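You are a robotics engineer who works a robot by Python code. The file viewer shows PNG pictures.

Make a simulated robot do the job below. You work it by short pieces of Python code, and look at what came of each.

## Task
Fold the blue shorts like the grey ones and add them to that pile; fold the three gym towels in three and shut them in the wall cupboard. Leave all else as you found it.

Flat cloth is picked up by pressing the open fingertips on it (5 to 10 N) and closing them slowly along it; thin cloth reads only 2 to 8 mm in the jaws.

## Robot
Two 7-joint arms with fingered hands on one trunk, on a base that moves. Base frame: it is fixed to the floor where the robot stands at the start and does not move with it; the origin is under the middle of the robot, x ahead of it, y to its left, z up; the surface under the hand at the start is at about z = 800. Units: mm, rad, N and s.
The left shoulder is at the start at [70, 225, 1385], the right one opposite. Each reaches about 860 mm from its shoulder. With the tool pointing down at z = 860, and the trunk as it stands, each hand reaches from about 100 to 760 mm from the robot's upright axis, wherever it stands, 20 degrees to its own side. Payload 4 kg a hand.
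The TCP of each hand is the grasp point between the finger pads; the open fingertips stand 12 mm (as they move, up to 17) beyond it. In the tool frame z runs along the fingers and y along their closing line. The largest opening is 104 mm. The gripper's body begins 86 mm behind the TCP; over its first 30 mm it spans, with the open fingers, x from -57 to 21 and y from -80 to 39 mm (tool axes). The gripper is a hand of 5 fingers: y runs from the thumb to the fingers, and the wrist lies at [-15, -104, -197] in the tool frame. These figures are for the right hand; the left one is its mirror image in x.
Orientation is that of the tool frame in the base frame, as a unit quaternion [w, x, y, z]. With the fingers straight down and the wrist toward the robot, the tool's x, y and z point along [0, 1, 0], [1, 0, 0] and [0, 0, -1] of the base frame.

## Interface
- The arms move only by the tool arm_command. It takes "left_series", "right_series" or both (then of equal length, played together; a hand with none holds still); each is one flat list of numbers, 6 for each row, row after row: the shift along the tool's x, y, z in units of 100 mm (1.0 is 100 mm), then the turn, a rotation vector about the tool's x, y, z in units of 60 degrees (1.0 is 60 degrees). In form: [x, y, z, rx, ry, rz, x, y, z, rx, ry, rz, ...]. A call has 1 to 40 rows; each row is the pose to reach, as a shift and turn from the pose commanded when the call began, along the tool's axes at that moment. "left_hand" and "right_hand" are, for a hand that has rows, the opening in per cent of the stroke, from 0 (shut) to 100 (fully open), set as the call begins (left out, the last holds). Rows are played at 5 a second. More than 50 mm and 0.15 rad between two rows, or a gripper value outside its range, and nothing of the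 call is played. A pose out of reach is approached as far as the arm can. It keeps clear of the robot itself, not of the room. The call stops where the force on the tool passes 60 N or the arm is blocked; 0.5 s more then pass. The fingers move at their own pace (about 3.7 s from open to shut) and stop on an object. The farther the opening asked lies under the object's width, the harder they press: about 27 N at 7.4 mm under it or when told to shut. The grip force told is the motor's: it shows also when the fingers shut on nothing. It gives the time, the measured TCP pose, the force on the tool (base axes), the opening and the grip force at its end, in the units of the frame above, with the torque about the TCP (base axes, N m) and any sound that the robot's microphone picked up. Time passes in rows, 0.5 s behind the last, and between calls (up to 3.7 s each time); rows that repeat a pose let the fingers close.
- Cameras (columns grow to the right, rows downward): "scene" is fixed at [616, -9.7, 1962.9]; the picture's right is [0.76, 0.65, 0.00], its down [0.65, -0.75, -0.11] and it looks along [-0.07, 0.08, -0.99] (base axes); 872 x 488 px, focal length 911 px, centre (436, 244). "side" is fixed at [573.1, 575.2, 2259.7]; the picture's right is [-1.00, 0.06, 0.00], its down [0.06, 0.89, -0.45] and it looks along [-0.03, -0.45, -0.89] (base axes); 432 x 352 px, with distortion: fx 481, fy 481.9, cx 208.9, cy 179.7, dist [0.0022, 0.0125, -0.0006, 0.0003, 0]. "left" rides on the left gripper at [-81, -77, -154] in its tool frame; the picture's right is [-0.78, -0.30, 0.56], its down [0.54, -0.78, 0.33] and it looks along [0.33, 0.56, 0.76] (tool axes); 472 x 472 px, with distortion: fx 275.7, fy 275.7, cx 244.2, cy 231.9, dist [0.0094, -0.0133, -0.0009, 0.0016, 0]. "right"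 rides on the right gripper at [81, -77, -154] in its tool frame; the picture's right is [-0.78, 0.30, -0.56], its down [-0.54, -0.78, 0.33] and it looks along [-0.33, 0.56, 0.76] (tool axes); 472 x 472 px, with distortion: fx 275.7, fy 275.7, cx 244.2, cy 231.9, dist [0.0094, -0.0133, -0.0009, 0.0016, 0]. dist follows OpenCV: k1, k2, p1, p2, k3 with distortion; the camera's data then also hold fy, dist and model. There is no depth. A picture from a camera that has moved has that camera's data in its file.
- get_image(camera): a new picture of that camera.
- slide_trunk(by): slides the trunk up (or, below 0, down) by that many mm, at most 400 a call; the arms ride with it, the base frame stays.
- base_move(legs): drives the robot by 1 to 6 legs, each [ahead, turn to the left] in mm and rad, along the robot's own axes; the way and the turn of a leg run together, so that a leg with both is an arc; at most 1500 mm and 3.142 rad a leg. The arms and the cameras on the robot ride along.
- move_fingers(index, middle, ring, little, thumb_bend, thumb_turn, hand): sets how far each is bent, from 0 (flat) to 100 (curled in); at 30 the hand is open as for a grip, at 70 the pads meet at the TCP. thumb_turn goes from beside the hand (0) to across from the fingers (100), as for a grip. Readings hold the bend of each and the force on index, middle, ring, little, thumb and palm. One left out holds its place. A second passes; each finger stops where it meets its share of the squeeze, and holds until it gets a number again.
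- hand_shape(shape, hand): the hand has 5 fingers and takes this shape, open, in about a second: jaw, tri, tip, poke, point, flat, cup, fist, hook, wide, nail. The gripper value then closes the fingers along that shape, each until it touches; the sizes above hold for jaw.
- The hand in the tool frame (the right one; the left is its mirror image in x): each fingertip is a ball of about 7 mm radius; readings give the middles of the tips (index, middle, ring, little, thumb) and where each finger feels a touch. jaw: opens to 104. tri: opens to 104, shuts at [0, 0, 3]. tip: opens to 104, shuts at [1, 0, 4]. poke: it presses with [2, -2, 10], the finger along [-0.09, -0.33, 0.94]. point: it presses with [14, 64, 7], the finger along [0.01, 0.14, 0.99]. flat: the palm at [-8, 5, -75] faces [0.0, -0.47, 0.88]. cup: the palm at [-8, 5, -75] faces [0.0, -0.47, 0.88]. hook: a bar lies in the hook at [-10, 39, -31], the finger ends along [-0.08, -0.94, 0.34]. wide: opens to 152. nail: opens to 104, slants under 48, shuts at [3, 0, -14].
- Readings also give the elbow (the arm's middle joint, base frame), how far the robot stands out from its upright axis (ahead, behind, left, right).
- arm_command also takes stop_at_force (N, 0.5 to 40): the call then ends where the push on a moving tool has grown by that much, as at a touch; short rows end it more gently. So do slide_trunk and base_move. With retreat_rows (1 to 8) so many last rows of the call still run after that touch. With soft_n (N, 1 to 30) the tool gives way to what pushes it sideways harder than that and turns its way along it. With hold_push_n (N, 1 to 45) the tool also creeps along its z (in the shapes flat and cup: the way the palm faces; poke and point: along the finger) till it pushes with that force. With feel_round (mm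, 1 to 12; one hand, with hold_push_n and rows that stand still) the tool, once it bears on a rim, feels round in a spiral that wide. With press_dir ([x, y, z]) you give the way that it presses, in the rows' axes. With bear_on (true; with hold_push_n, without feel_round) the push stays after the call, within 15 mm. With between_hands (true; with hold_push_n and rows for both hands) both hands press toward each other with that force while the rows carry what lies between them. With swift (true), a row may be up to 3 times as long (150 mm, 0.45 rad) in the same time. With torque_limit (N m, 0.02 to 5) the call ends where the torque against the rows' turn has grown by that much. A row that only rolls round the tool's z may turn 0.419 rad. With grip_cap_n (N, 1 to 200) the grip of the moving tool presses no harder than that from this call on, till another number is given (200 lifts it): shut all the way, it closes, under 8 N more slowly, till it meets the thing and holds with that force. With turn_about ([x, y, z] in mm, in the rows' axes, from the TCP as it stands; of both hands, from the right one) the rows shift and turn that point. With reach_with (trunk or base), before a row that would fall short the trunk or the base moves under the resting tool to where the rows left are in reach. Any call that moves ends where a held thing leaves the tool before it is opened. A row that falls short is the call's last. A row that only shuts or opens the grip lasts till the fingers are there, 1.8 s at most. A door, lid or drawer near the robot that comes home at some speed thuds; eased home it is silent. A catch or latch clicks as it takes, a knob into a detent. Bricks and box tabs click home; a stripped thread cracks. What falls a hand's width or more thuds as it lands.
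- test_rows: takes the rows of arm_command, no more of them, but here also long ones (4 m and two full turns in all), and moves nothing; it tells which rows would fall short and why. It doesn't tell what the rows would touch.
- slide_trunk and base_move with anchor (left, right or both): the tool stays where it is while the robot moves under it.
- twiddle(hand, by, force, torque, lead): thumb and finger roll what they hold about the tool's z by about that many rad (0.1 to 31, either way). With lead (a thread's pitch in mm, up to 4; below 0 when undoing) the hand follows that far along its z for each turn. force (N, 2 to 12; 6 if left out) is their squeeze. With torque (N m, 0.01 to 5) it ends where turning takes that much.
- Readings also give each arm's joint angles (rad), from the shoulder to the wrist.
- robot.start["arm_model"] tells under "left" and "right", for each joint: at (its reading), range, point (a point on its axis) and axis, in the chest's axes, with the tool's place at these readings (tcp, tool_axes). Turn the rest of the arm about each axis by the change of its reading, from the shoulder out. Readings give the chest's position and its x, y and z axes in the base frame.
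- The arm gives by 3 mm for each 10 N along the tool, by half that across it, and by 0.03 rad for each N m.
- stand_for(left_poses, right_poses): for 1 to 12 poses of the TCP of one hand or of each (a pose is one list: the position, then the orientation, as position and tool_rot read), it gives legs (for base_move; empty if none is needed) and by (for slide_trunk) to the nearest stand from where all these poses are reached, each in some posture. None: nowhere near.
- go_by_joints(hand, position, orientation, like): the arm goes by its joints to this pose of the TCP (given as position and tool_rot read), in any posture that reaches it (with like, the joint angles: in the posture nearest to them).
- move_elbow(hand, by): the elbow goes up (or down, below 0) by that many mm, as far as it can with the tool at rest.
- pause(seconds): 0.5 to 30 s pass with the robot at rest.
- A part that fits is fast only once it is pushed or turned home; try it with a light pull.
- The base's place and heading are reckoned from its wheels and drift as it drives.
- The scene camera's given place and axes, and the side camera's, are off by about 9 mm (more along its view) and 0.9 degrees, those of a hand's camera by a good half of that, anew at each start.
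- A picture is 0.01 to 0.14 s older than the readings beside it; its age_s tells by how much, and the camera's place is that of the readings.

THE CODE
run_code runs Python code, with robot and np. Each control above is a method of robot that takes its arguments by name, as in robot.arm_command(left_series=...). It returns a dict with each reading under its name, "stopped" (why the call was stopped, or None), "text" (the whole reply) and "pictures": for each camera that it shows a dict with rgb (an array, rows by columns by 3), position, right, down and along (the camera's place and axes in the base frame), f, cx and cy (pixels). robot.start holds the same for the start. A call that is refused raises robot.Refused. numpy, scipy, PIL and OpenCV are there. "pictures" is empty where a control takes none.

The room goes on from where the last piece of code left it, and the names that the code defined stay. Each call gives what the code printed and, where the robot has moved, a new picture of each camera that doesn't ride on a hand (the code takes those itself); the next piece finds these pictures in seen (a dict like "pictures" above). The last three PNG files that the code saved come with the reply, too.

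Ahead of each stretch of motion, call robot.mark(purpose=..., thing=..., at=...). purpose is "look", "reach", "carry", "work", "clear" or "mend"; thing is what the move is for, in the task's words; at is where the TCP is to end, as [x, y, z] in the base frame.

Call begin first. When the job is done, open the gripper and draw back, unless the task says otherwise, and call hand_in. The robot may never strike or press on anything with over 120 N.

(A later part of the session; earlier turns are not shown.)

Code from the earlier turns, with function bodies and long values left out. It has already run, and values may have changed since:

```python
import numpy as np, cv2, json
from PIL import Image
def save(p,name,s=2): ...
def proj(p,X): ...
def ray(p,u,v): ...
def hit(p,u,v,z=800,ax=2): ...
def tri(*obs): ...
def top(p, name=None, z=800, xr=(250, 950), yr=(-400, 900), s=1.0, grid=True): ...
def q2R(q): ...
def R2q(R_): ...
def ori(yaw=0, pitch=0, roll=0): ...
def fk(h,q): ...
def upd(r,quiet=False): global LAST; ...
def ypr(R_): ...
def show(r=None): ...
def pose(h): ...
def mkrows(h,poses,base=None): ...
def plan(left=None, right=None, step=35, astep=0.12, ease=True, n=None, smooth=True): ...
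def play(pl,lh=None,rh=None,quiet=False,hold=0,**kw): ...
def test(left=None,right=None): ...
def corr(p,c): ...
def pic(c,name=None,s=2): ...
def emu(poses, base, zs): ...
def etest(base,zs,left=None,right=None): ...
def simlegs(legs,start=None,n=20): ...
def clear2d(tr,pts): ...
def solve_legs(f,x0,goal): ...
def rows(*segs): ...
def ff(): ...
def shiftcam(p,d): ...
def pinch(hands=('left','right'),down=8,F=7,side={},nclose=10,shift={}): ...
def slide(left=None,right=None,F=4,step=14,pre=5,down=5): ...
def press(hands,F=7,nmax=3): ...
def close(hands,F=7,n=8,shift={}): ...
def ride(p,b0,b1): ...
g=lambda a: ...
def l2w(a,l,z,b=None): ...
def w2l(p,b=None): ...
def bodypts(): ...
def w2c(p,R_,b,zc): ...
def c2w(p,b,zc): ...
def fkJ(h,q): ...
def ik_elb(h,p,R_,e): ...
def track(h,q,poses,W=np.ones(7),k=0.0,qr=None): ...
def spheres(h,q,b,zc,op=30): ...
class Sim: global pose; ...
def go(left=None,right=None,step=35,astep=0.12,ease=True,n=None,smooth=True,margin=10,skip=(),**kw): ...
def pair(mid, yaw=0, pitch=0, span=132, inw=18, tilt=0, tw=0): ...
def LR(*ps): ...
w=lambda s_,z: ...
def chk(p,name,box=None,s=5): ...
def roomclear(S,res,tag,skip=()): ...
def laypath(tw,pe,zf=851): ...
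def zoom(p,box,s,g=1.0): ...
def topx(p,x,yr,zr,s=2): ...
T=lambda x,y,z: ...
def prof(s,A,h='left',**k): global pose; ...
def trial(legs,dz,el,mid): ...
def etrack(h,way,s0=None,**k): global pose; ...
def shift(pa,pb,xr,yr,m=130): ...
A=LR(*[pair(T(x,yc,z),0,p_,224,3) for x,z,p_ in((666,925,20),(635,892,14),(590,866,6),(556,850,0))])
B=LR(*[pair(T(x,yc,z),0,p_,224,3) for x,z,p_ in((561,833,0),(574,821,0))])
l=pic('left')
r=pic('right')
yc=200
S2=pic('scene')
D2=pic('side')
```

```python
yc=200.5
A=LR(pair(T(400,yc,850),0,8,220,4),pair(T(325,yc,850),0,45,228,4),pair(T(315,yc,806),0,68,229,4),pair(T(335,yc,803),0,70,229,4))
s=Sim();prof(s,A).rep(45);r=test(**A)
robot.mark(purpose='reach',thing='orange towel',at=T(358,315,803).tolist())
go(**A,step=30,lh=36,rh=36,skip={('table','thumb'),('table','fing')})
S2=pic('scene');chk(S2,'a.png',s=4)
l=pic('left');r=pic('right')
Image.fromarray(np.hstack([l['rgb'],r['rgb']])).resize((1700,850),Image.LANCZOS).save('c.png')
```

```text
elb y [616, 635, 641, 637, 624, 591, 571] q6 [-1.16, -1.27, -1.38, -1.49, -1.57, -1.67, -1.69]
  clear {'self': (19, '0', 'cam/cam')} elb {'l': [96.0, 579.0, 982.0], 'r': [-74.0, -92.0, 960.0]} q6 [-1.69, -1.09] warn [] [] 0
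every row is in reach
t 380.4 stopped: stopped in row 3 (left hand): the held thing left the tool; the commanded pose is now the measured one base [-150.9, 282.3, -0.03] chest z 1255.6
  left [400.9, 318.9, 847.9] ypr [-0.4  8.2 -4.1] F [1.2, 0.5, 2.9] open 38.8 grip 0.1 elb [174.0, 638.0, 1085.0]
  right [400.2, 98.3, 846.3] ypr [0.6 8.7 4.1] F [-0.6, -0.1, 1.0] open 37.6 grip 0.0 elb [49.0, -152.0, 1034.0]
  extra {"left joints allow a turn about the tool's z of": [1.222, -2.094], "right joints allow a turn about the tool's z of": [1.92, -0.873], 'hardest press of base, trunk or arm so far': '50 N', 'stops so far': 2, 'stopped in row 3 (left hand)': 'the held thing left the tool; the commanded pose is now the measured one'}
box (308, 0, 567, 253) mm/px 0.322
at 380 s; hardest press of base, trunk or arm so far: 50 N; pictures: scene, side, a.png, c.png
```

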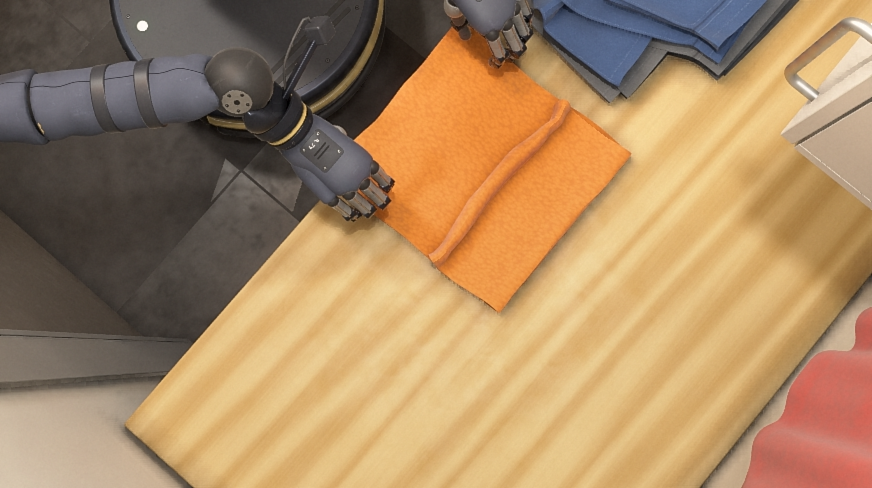

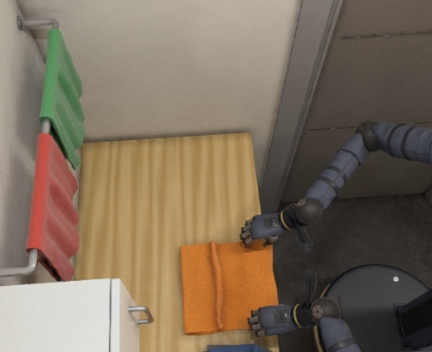

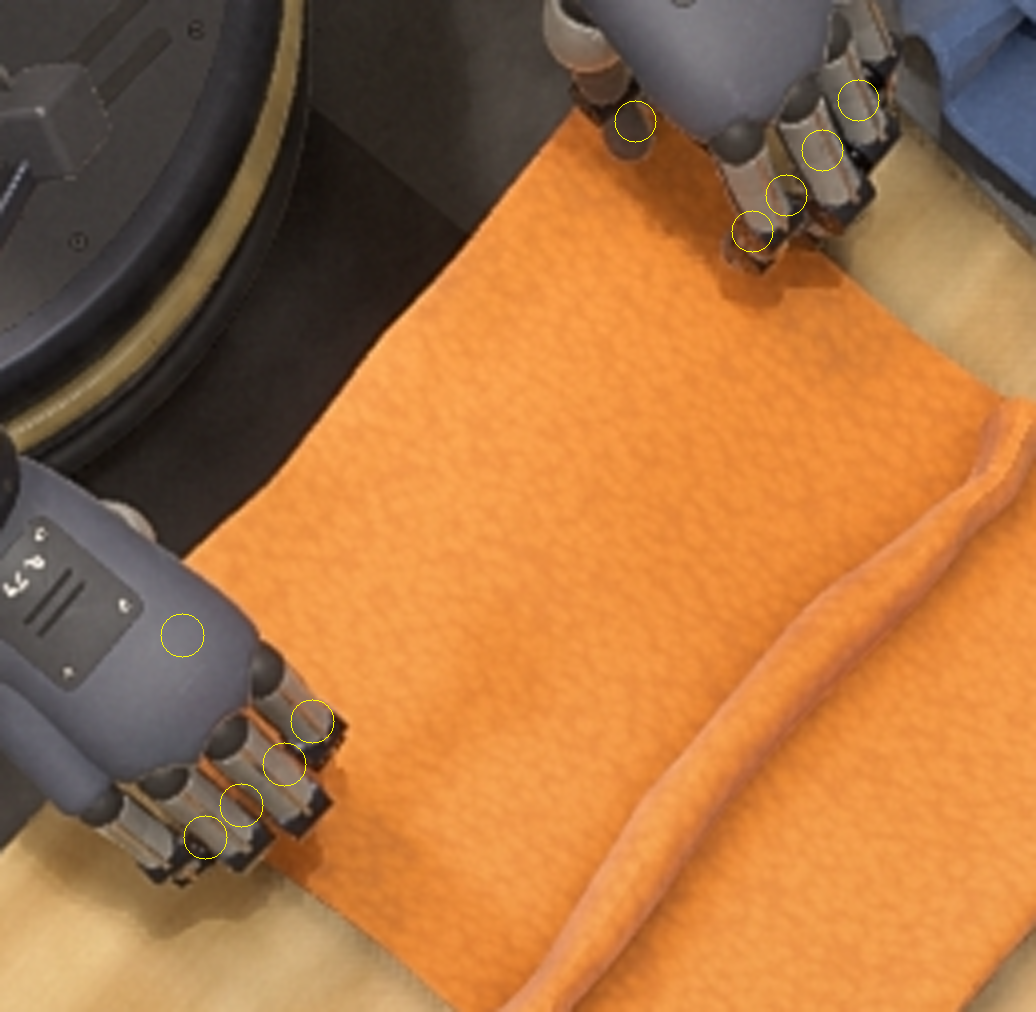

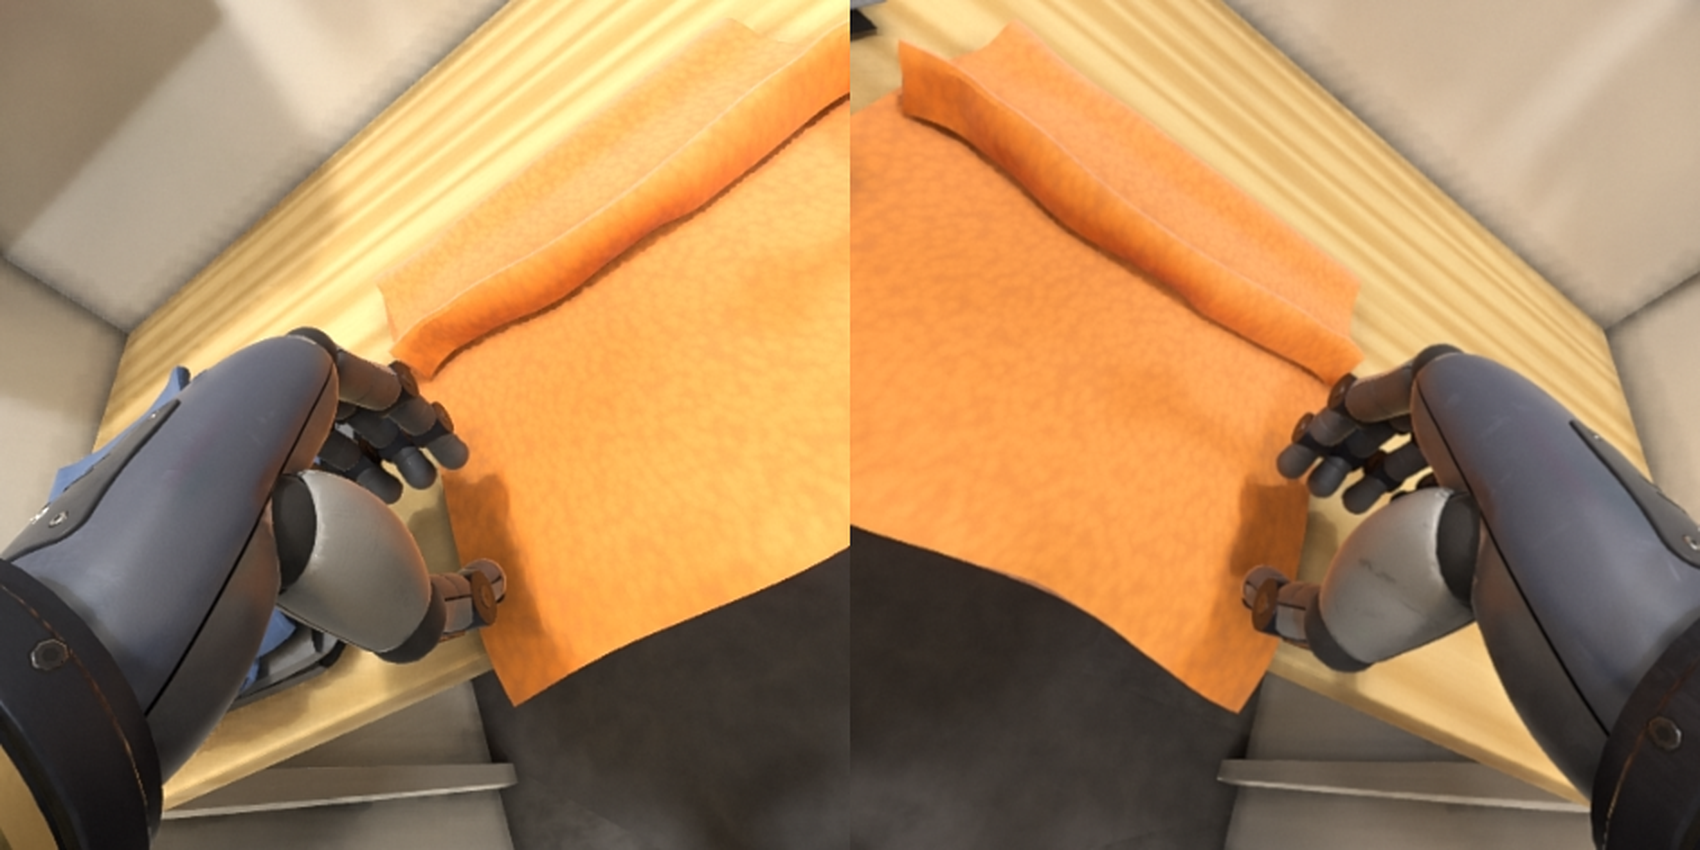

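```python
OFF=np.array([-1.5,6.5,0]);k=1700/944
print(hit(l,515/k,708/k,798),hit(r,(1237-850)/k,713/k,798))
A=LR(pair(T(330,yc,850),0,42,228,4),pair(T(315,yc,808),0,68,229,4),pair(T(333,yc,802),0,70,229,4))
go(**A,step=30,skip={('table','thumb'),('table','fing')})
l=pic('left');r=pic('right')
Image.fromarray(np.hstack([l['rgb'],r['rgb']])).resize((1700,850),Image.LANCZOS).save('c.png')
```

```text
[341.5 337.9 798. ] [338.6  77.1 798. ]
t 383.6 stopped: None base [-151.0, 282.3, -0.03] chest z 1256.3
  left [331.1, 322.0, 802.6] ypr [-3.6 70.1 -1.4] F [-0.7, 2.8, 2.3] open 38.8 grip 0.0 elb [93.0, 578.0, 981.0]
  right [330.7, 93.0, 802.8] ypr [ 3.6 70.3  1.1] F [1.3, 0.1, -0.3] open 37.8 grip 0.0 elb [-72.0, -98.0, 962.0]
  extra {"left joints allow a turn about the tool's z of": [4.887, -1.222], "right joints allow a turn about the tool's z of": [2.967, -2.793], 'hardest press of base, trunk or arm so far': '50 N', 'stops so far': 2}
at 384 s; hardest press of base, trunk or arm so far: 50 N; pictures: scene, side, c.png
```

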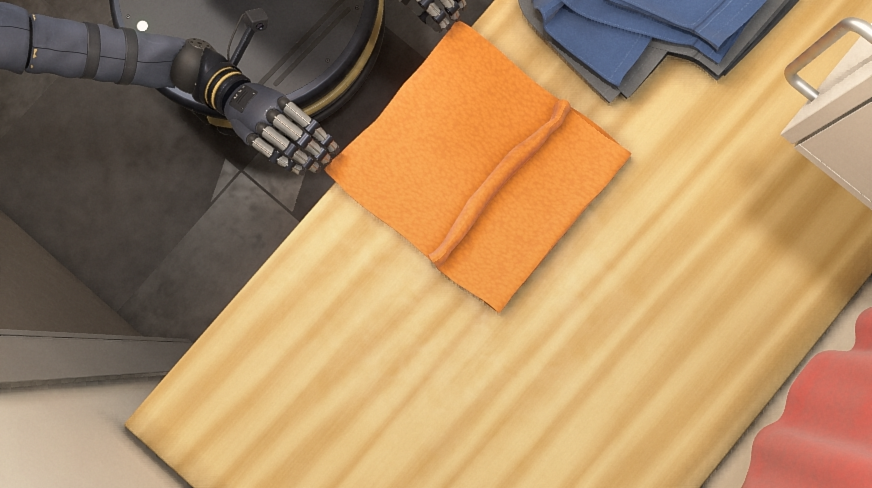

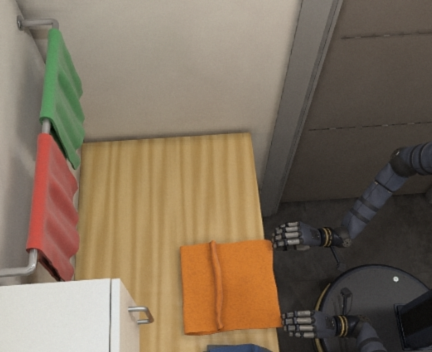

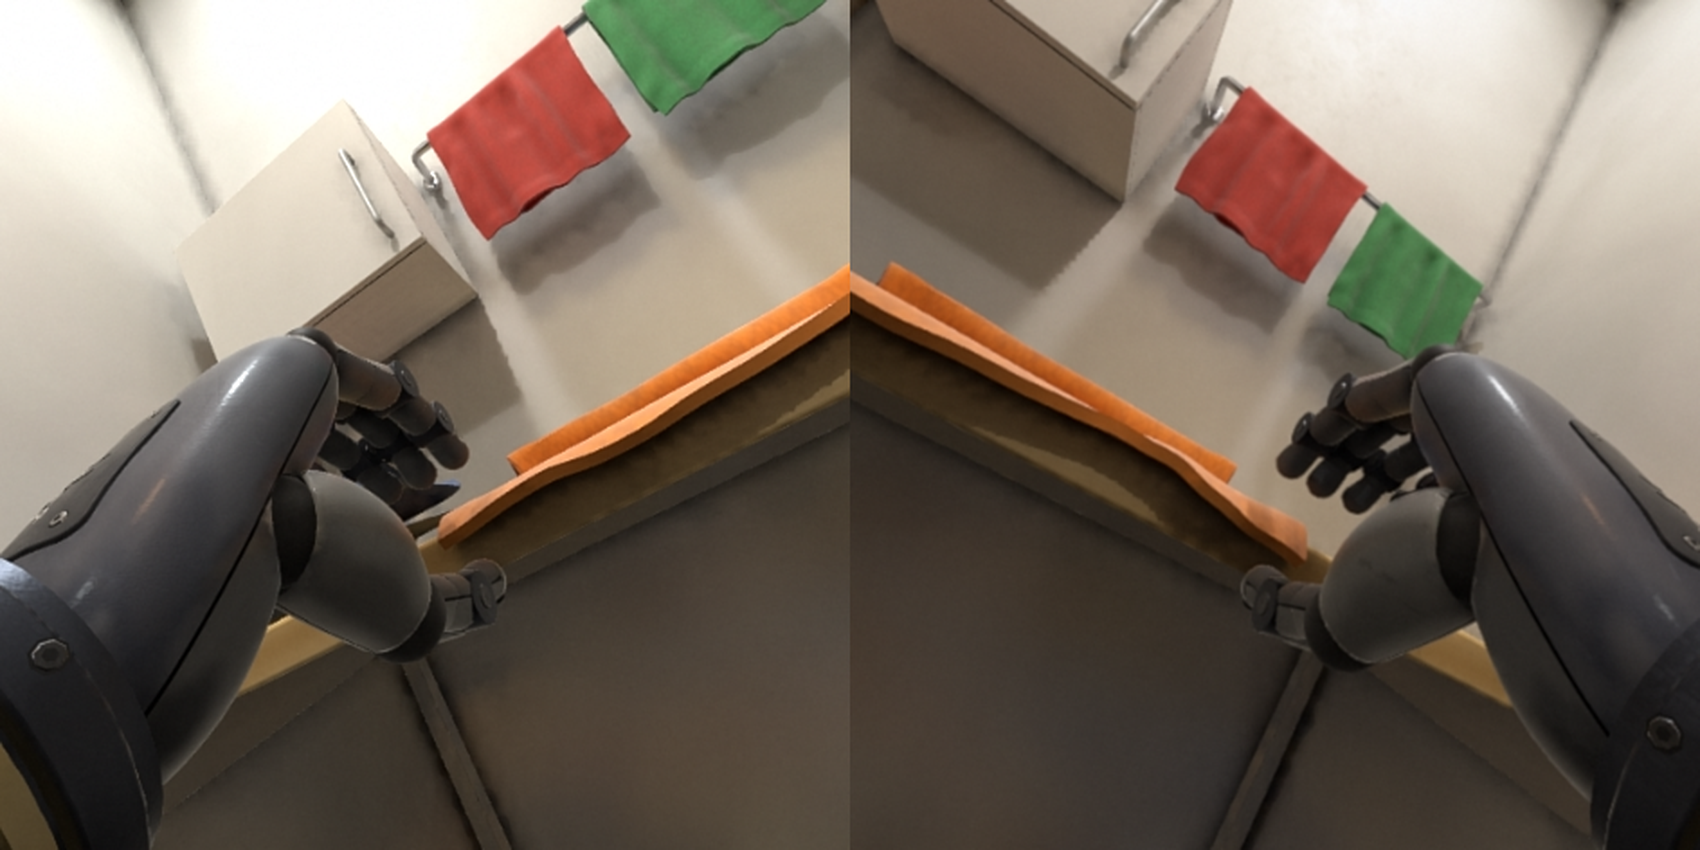

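```python
A=LR(pair((352,207.5,805),0,70,229,4))
go(**A,step=15,quiet=True,skip={('table','thumb'),('table','fing')})
upd(robot.arm_command(left_series=[0.]*6*7,right_series=[0.]*6*7,left_hand=0,right_hand=0))
robot.mark(purpose='mend',thing='orange towel',at=T(450,315,1270).tolist())
A=LR(pair(T(356,yc,840),0,68,231,4),pair(T(420,yc,980),0,55,233,4))
go(**A,step=26,skip={('table','thumb'),('table','fing')})
l=pic('left');r=pic('right')
Image.fromarray(np.hstack([l['rgb'],r['rgb']])).resize((1700,850),Image.LANCZOS).save('c.png')
```

```text
t 388.0 stopped: None base [-151.0, 282.3, -0.03] chest z 1256.3
  left [351.1, 321.6, 807.8] ypr [-4.  70.5 -1.2] F [0.5, 3.3, 10.1] open 0.0 grip 27.0 elb [100.0, 577.0, 986.0]
  right [350.7, 92.8, 806.2] ypr [ 4.  70.2  1.6] F [0.2, 0.6, 3.2] open 0.0 grip 27.4 elb [-58.0, -95.0, 962.0]
  extra {'left_mean force': [0.08, 2.92, 7.29], 'right_mean force': [0.51, 0.69, 1.79], "left joints allow a turn about the tool's z of": [5.061, -1.396], "right joints allow a turn about the tool's z of": [2.967, -2.967], 'hardest press of base, trunk or arm so far': '50 N', 'stops so far': 2}
t 390.3 stopped: None base [-151.0, 282.3, -0.03] chest z 1255.6
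  left [421.1, 323.3, 977.0] ypr [-3.4 54.7 -2.6] F [2.0, 0.5, 2.0] open 0.0 grip 27.0 elb [160.0, 652.0, 1077.0]
  right [420.7, 91.4, 978.2] ypr [ 3.5 54.6  2.2] F [0.3, 1.7, 0.8] open 0.0 grip 26.5 elb [-31.0, -145.0, 997.0]
  extra {"left joints allow a turn about the tool's z of": [2.094, -2.269], "right joints allow a turn about the tool's z of": [1.571, -1.92], 'hardest press of base, trunk or arm so far': '50 N', 'stops so far': 2}
at 391 s; hardest press of base, trunk or arm so far: 50 N; pictures: scene, side, c.png
```

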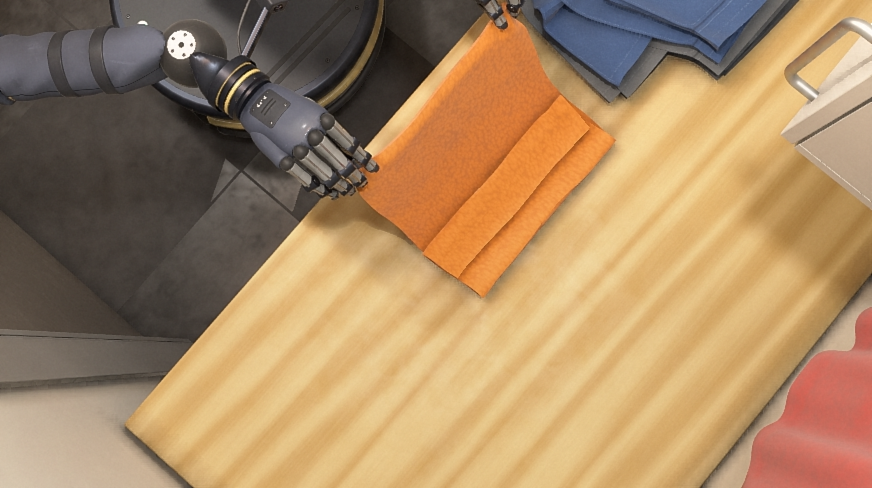

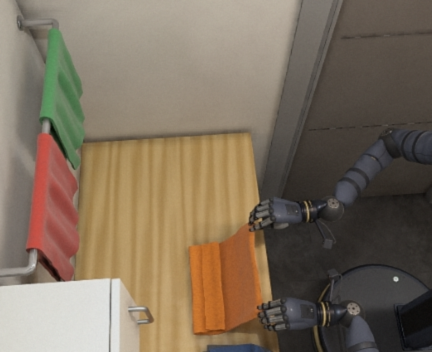

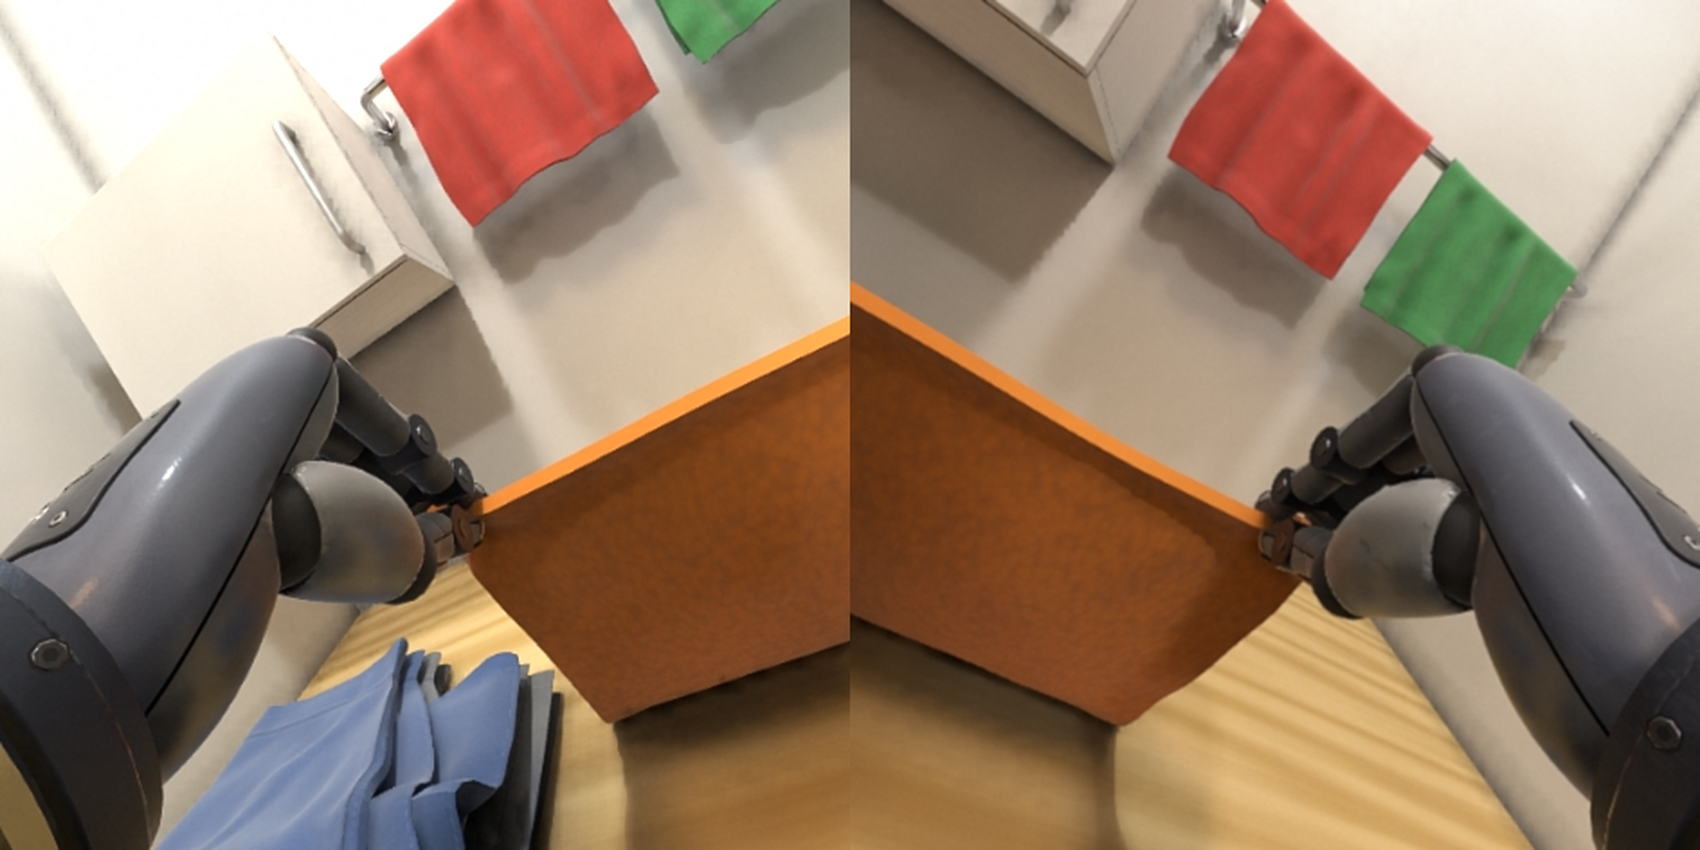

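```python
upd(robot.move_elbow(hand='left',by=-90))
A=LR(pair(T(470,yc,1120),0,48,233,4),pair(T(470,yc,1275),0,40,233,4))
s=Sim();prof(s,A).rep(45);r=test(**A)
go(**A,step=26)
S2=pic('scene','b.png');D2=pic('side','c.png',3)
```

```text
t 392.2 stopped: None base [-150.9, 282.3, -0.03] chest z 1256.0
  left [421.4, 323.3, 976.3] ypr [-3.4 54.7 -2.6] F [2.3, 0.7, 2.6] open 0.0 grip 27.4 elb [68.0, 633.0, 988.0]
  right [421.4, 91.1, 978.0] ypr [ 3.5 54.7  2.1] F [0.4, 2.2, 0.7] open 0.0 grip 27.5 elb [-30.0, -145.0, 997.0]
  extra {'hardest press of base, trunk or arm so far': '50 N', 'stops so far': 2}
  elb y [625, 619, 610, 596, 576, 563] q6 [-1.11, -1.16, -1.26, -1.41, -1.56, -1.64]
  clear {'self': (37, '10', 'cam/cam')} elb {'l': [228.0, 570.0, 1139.0], 'r': [151.0, -154.0, 1164.0]} q6 [-1.64, -1.38] warn [] [] 0
every row is in reach
t 395.7 stopped: None base [-151.0, 282.3, -0.03] chest z 1255.3
  left [467.9, 322.0, 1274.9] ypr [-2.4 39.8 -2.7] F [0.7, -2.9, 2.5] open 0.0 grip 26.8 elb [229.0, 567.0, 1140.0]
  right [467.7, 90.6, 1275.5] ypr [ 2.4 40.3  2.9] F [0.1, 1.2, 1.0] open 0.0 grip 26.4 elb [154.0, -152.0, 1160.0]
  extra {"left joints allow a turn about the tool's z of": [4.014, -1.047], "right joints allow a turn about the tool's z of": [0.873, -3.84], 'hardest press of base, trunk or arm so far': '50 N', 'stops so far': 2}
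at 397 s; hardest press of base, trunk or arm so far: 50 N; pictures: scene, side, b.png, c.png
```

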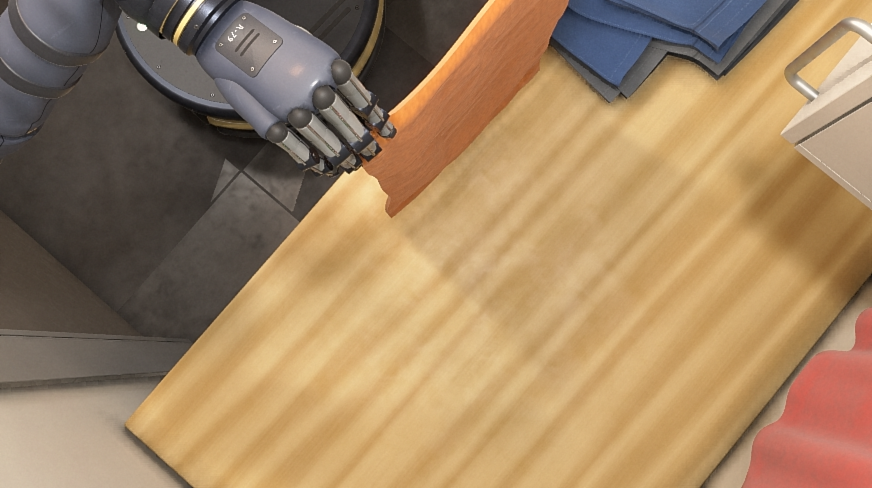

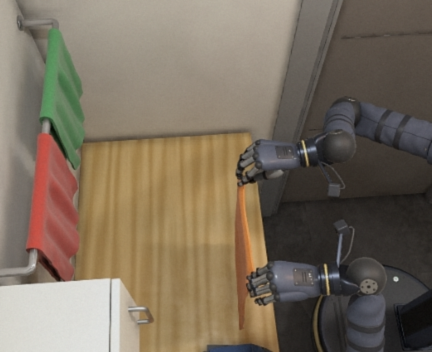

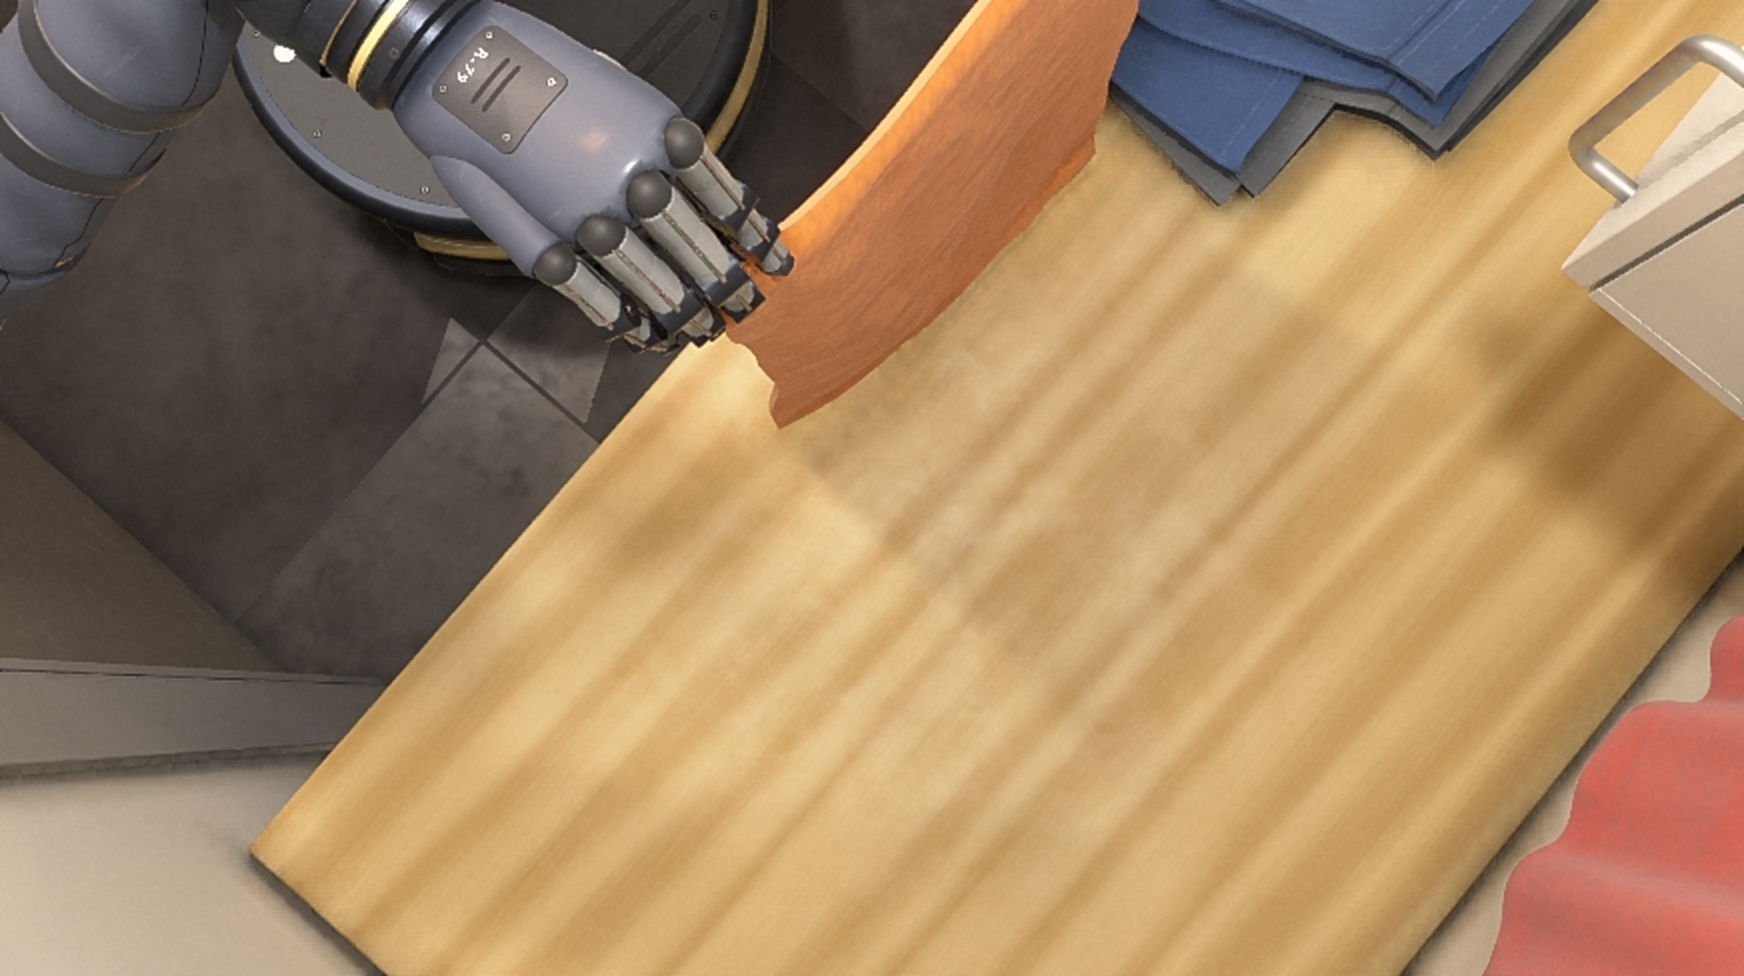

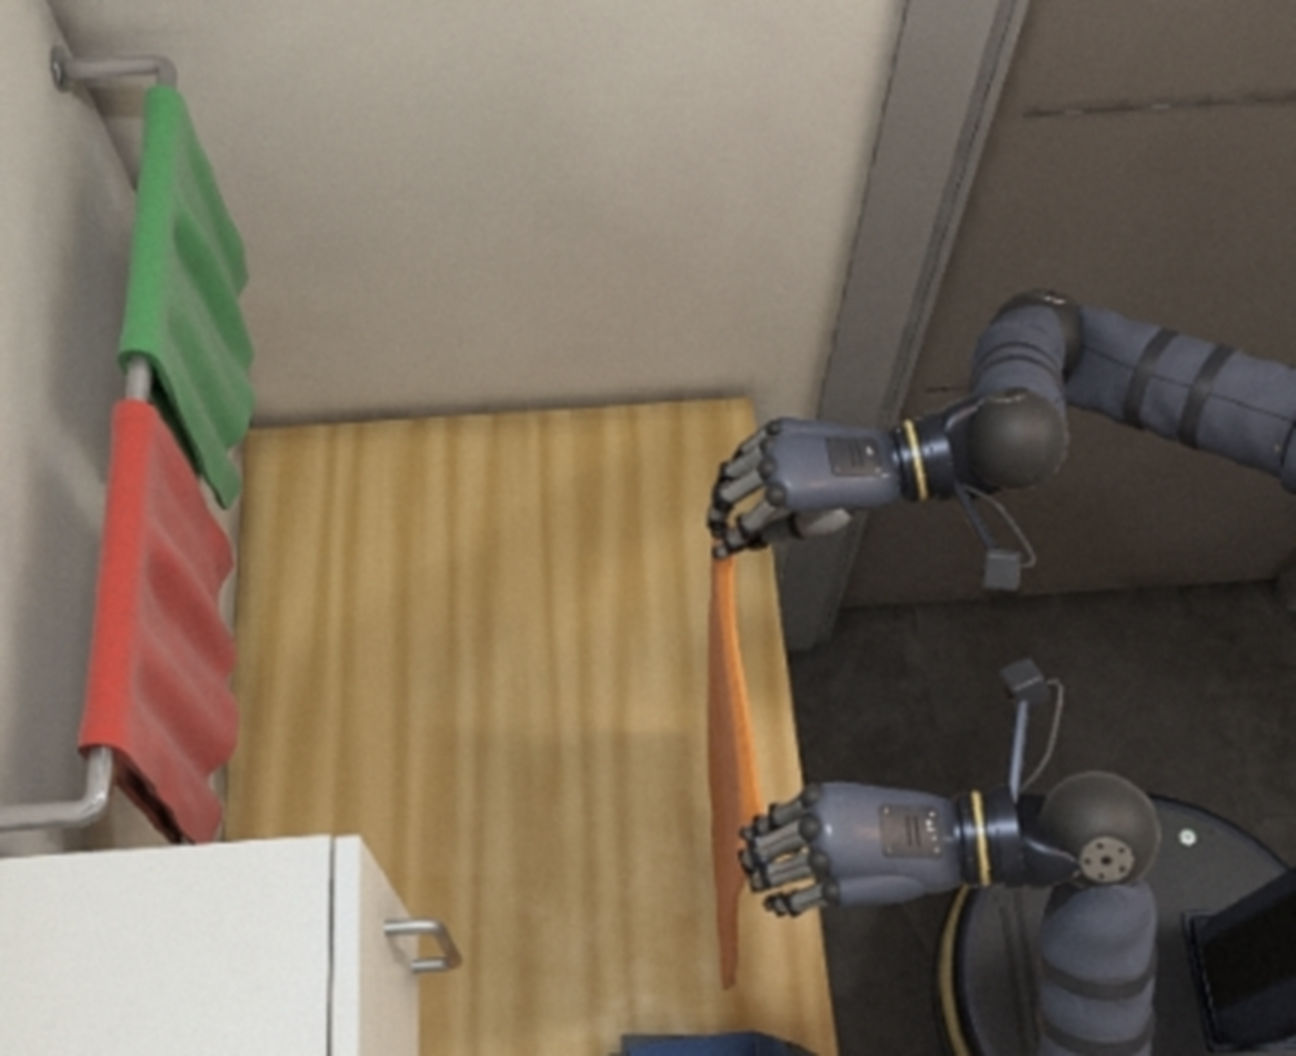

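```python
print(tri((S2,547,76),(D2,243,329.3)))
yc=198
A=LR(*[pair(T(x,yc,z),0,p_,233,4) for x,z,p_ in((390,1268,32),(340,1240,26),(338,1170,26))])
B=LR(*[pair(T(x,yc,z),0,p_,233,4) for x,z,p_ in((400,1130,32),(500,1110,38),(560,1095,42))])
r=test(left=A['left']+B['left'],right=A['right']+B['right']);s=Sim();prof(s,dict(left=A['left']+B['left'],right=A['right']+B['right'])).rep(45)
if 'every row' in r['text']:
    robot.mark(purpose='work',thing='orange towel',at=B['left'][-1][0].tolist())
    go(**A,step=22,quiet=True)
    go(**B,step=22)
    S2=pic('scene');D2=pic('side')
    Image.fromarray(np.hstack([top(p_,None,z=803,xr=(280,760),yr=(-20,420),s=2) for p_ in(S2,D2)])).save('a.png')
    l=pic('left');r=pic('right')
    Image.fromarray(np.hstack([l['rgb'],r['rgb']])).resize((1700,850),Image.LANCZOS).save('c.png')
```

```text
(array([477.3, 341.2, 830.1]), [12.4, 12.4])
every row is in reach
  elb y [559, 546, 543, 579, 609, 615, 607, 597] q6 [-1.71, -1.96, -2.01, -2.01, -1.74, -1.49, -1.26, -1.12]
  clear {'self': (34, '4', 'cam/cam')} elb {'l': [193.0, 604.0, 1088.0], 'r': [121.0, -128.0, 1076.0]} q6 [-1.12, -0.86] warn ['l3:err21 j6', 'l4:err37 j6'] ['l6:err7 j6'] 4
t 405.0 stopped: None base [-150.9, 282.3, -0.03] chest z 1255.9
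  left [557.8, 319.6, 1094.4] ypr [-2.5 41.6 -2.9] F [0.9, -0.6, 1.5] open 0.0 grip 27.0 elb [219.0, 630.0, 1173.0]
  right [558.7, 87.2, 1093.3] ypr [ 2.7 41.7  3.1] F [0.2, 2.4, 1.1] open 0.0 grip 27.0 elb [122.0, -130.0, 1077.0]
  extra {"left joints allow a turn about the tool's z of": [6.283, -2.618], "right joints allow a turn about the tool's z of": [3.316, -0.873], 'hardest press of base, trunk or arm so far': '50 N', 'stops so far': 2}
at 406 s; hardest press of base, trunk or arm so far: 50 N; pictures: scene, side, a.png, c.png
```

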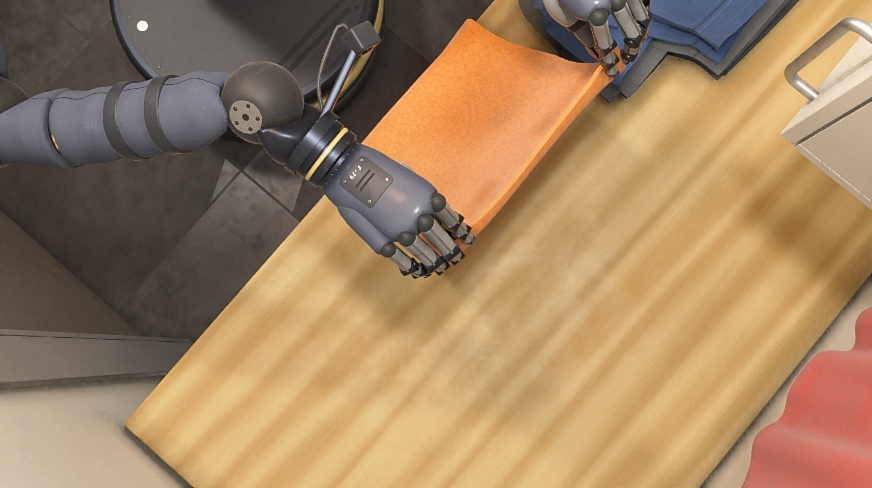

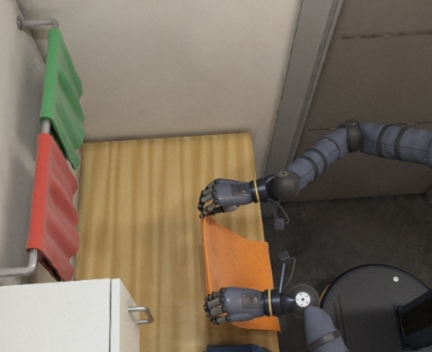

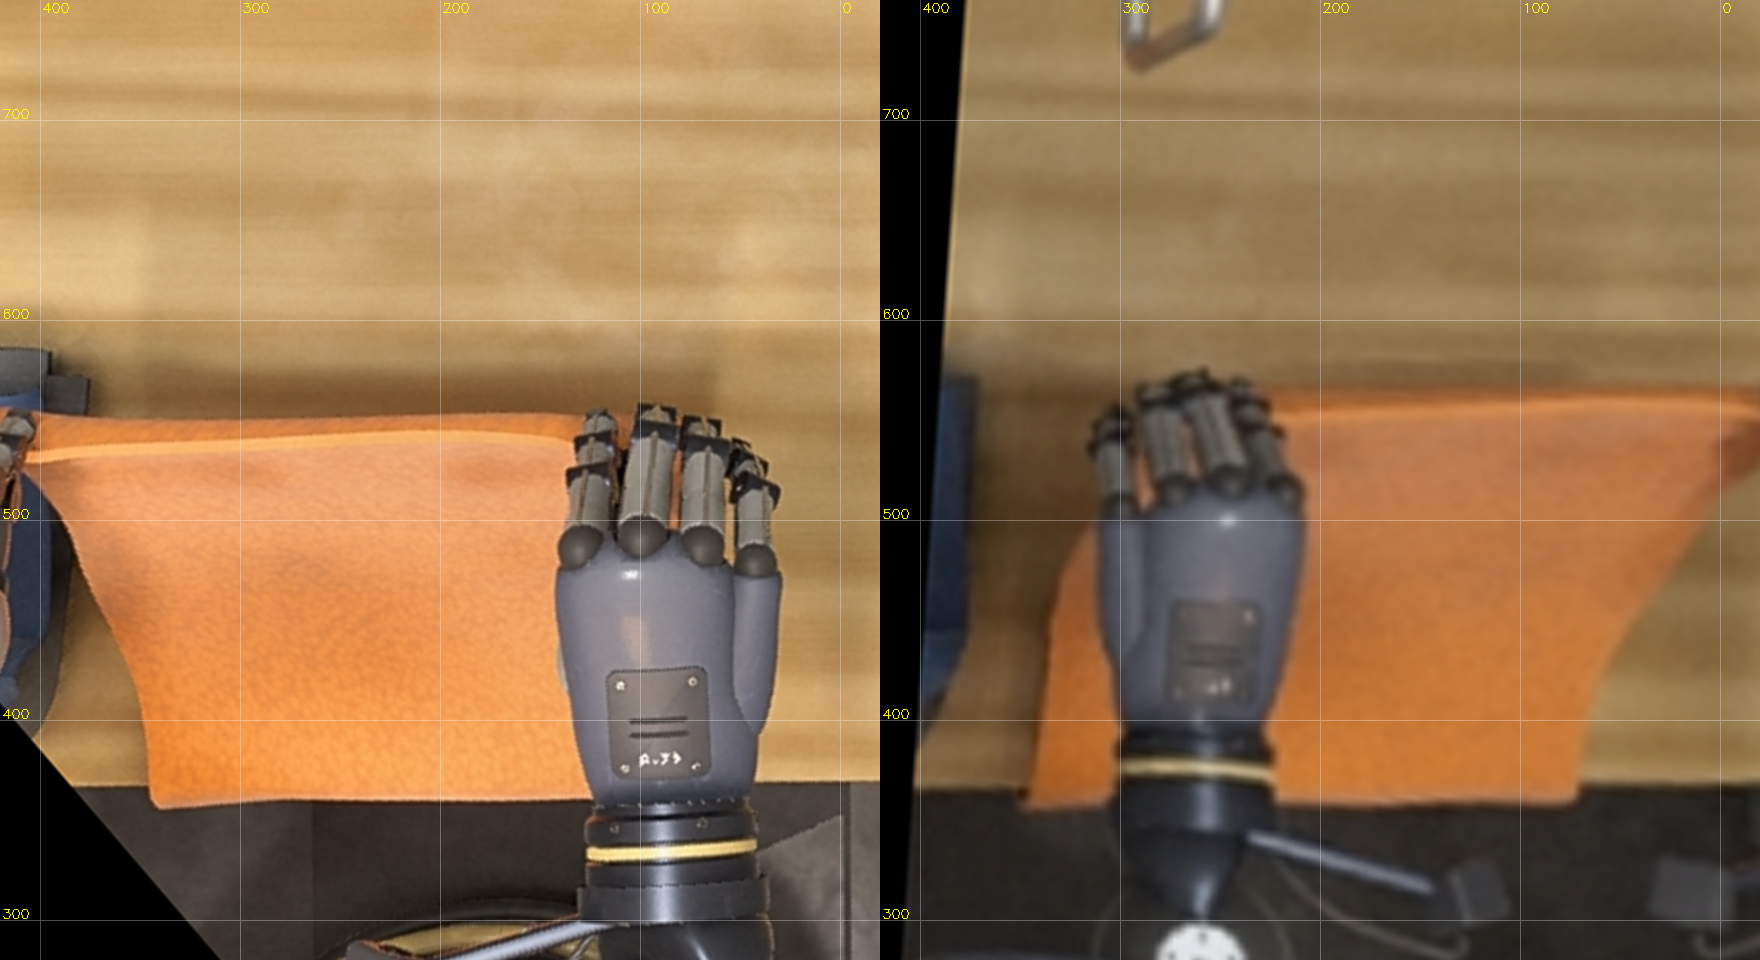

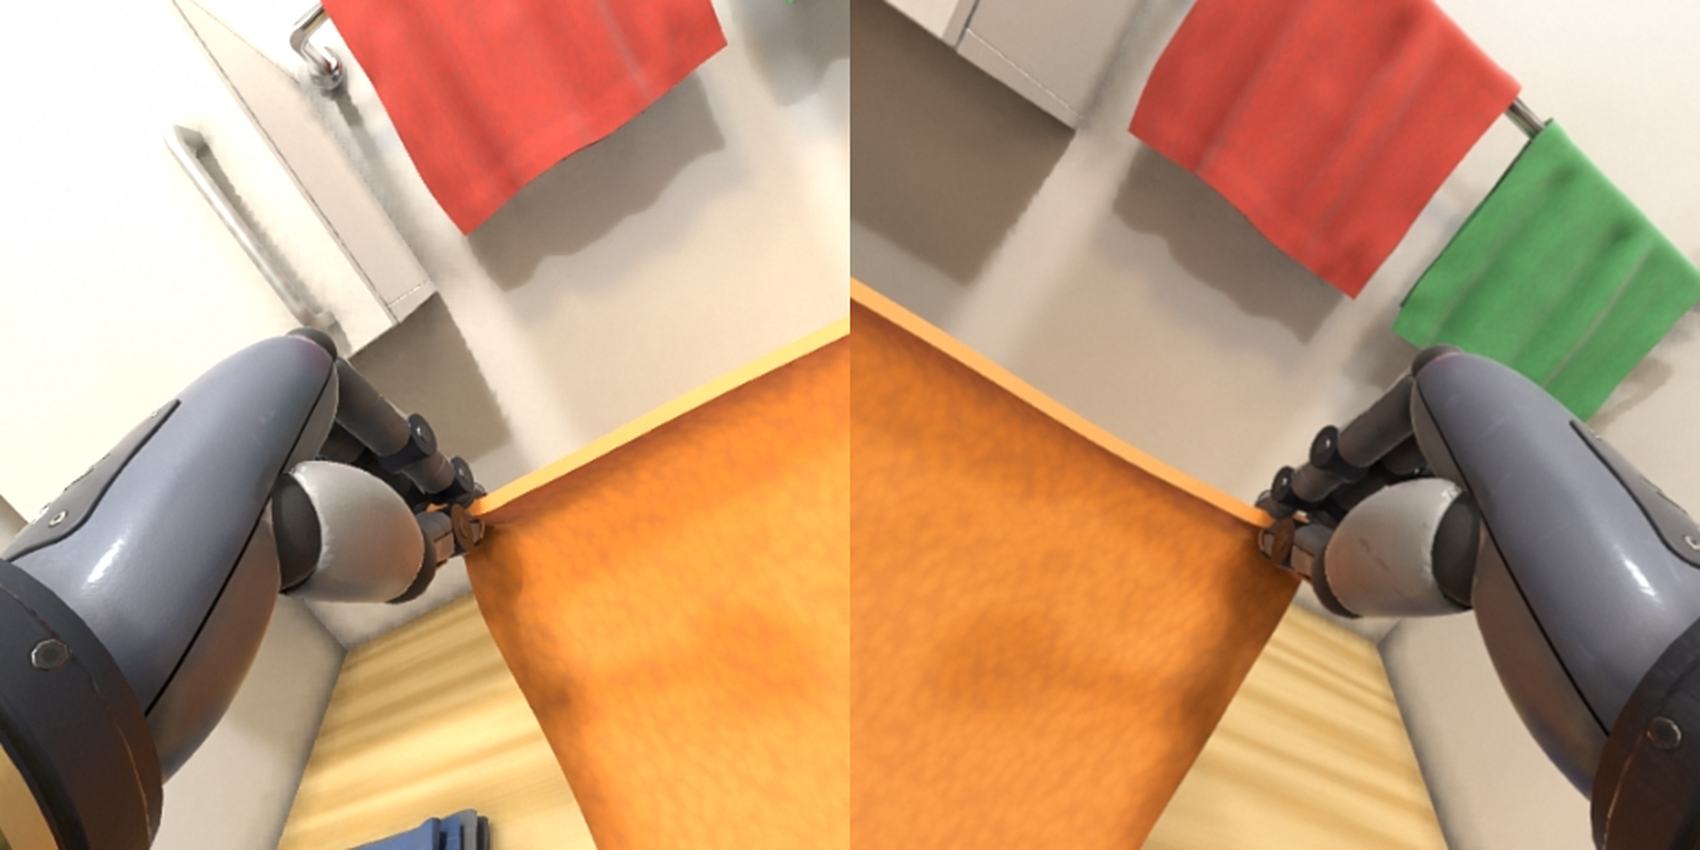

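```python
A=LR(*[pair(T(x,yc,z),0,p_,232,4) for x,z,p_ in((640,1038,44),(668,945,46))])
r=test(**A)
go(**A,step=20)
S2=pic('scene');D2=pic('side')
Image.fromarray(np.hstack([top(p_,None,z=803,xr=(280,760),yr=(-20,420),s=2) for p_ in(S2,D2)])).save('a.png')
```

```text
every row is in reach
t 408.9 stopped: None base [-150.9, 282.3, -0.03] chest z 1255.7
  left [667.9, 320.6, 945.4] ypr [-2.9 46.  -2.9] F [1.1, -1.3, 2.7] open 0.0 grip 27.2 elb [220.0, 527.0, 1105.0]
  right [666.5, 88.6, 945.0] ypr [ 2.8 45.9  2.8] F [0.0, 1.5, 0.9] open 0.0 grip 27.4 elb [150.0, -4.0, 1034.0]
  extra {"left joints allow a turn about the tool's z of": [0.698, -1.047], "right joints allow a turn about the tool's z of": [1.571, -1.222], 'hardest press of base, trunk or arm so far': '50 N', 'stops so far': 2}
at 409 s; hardest press of base, trunk or arm so far: 50 N; pictures: scene, side, a.png
```

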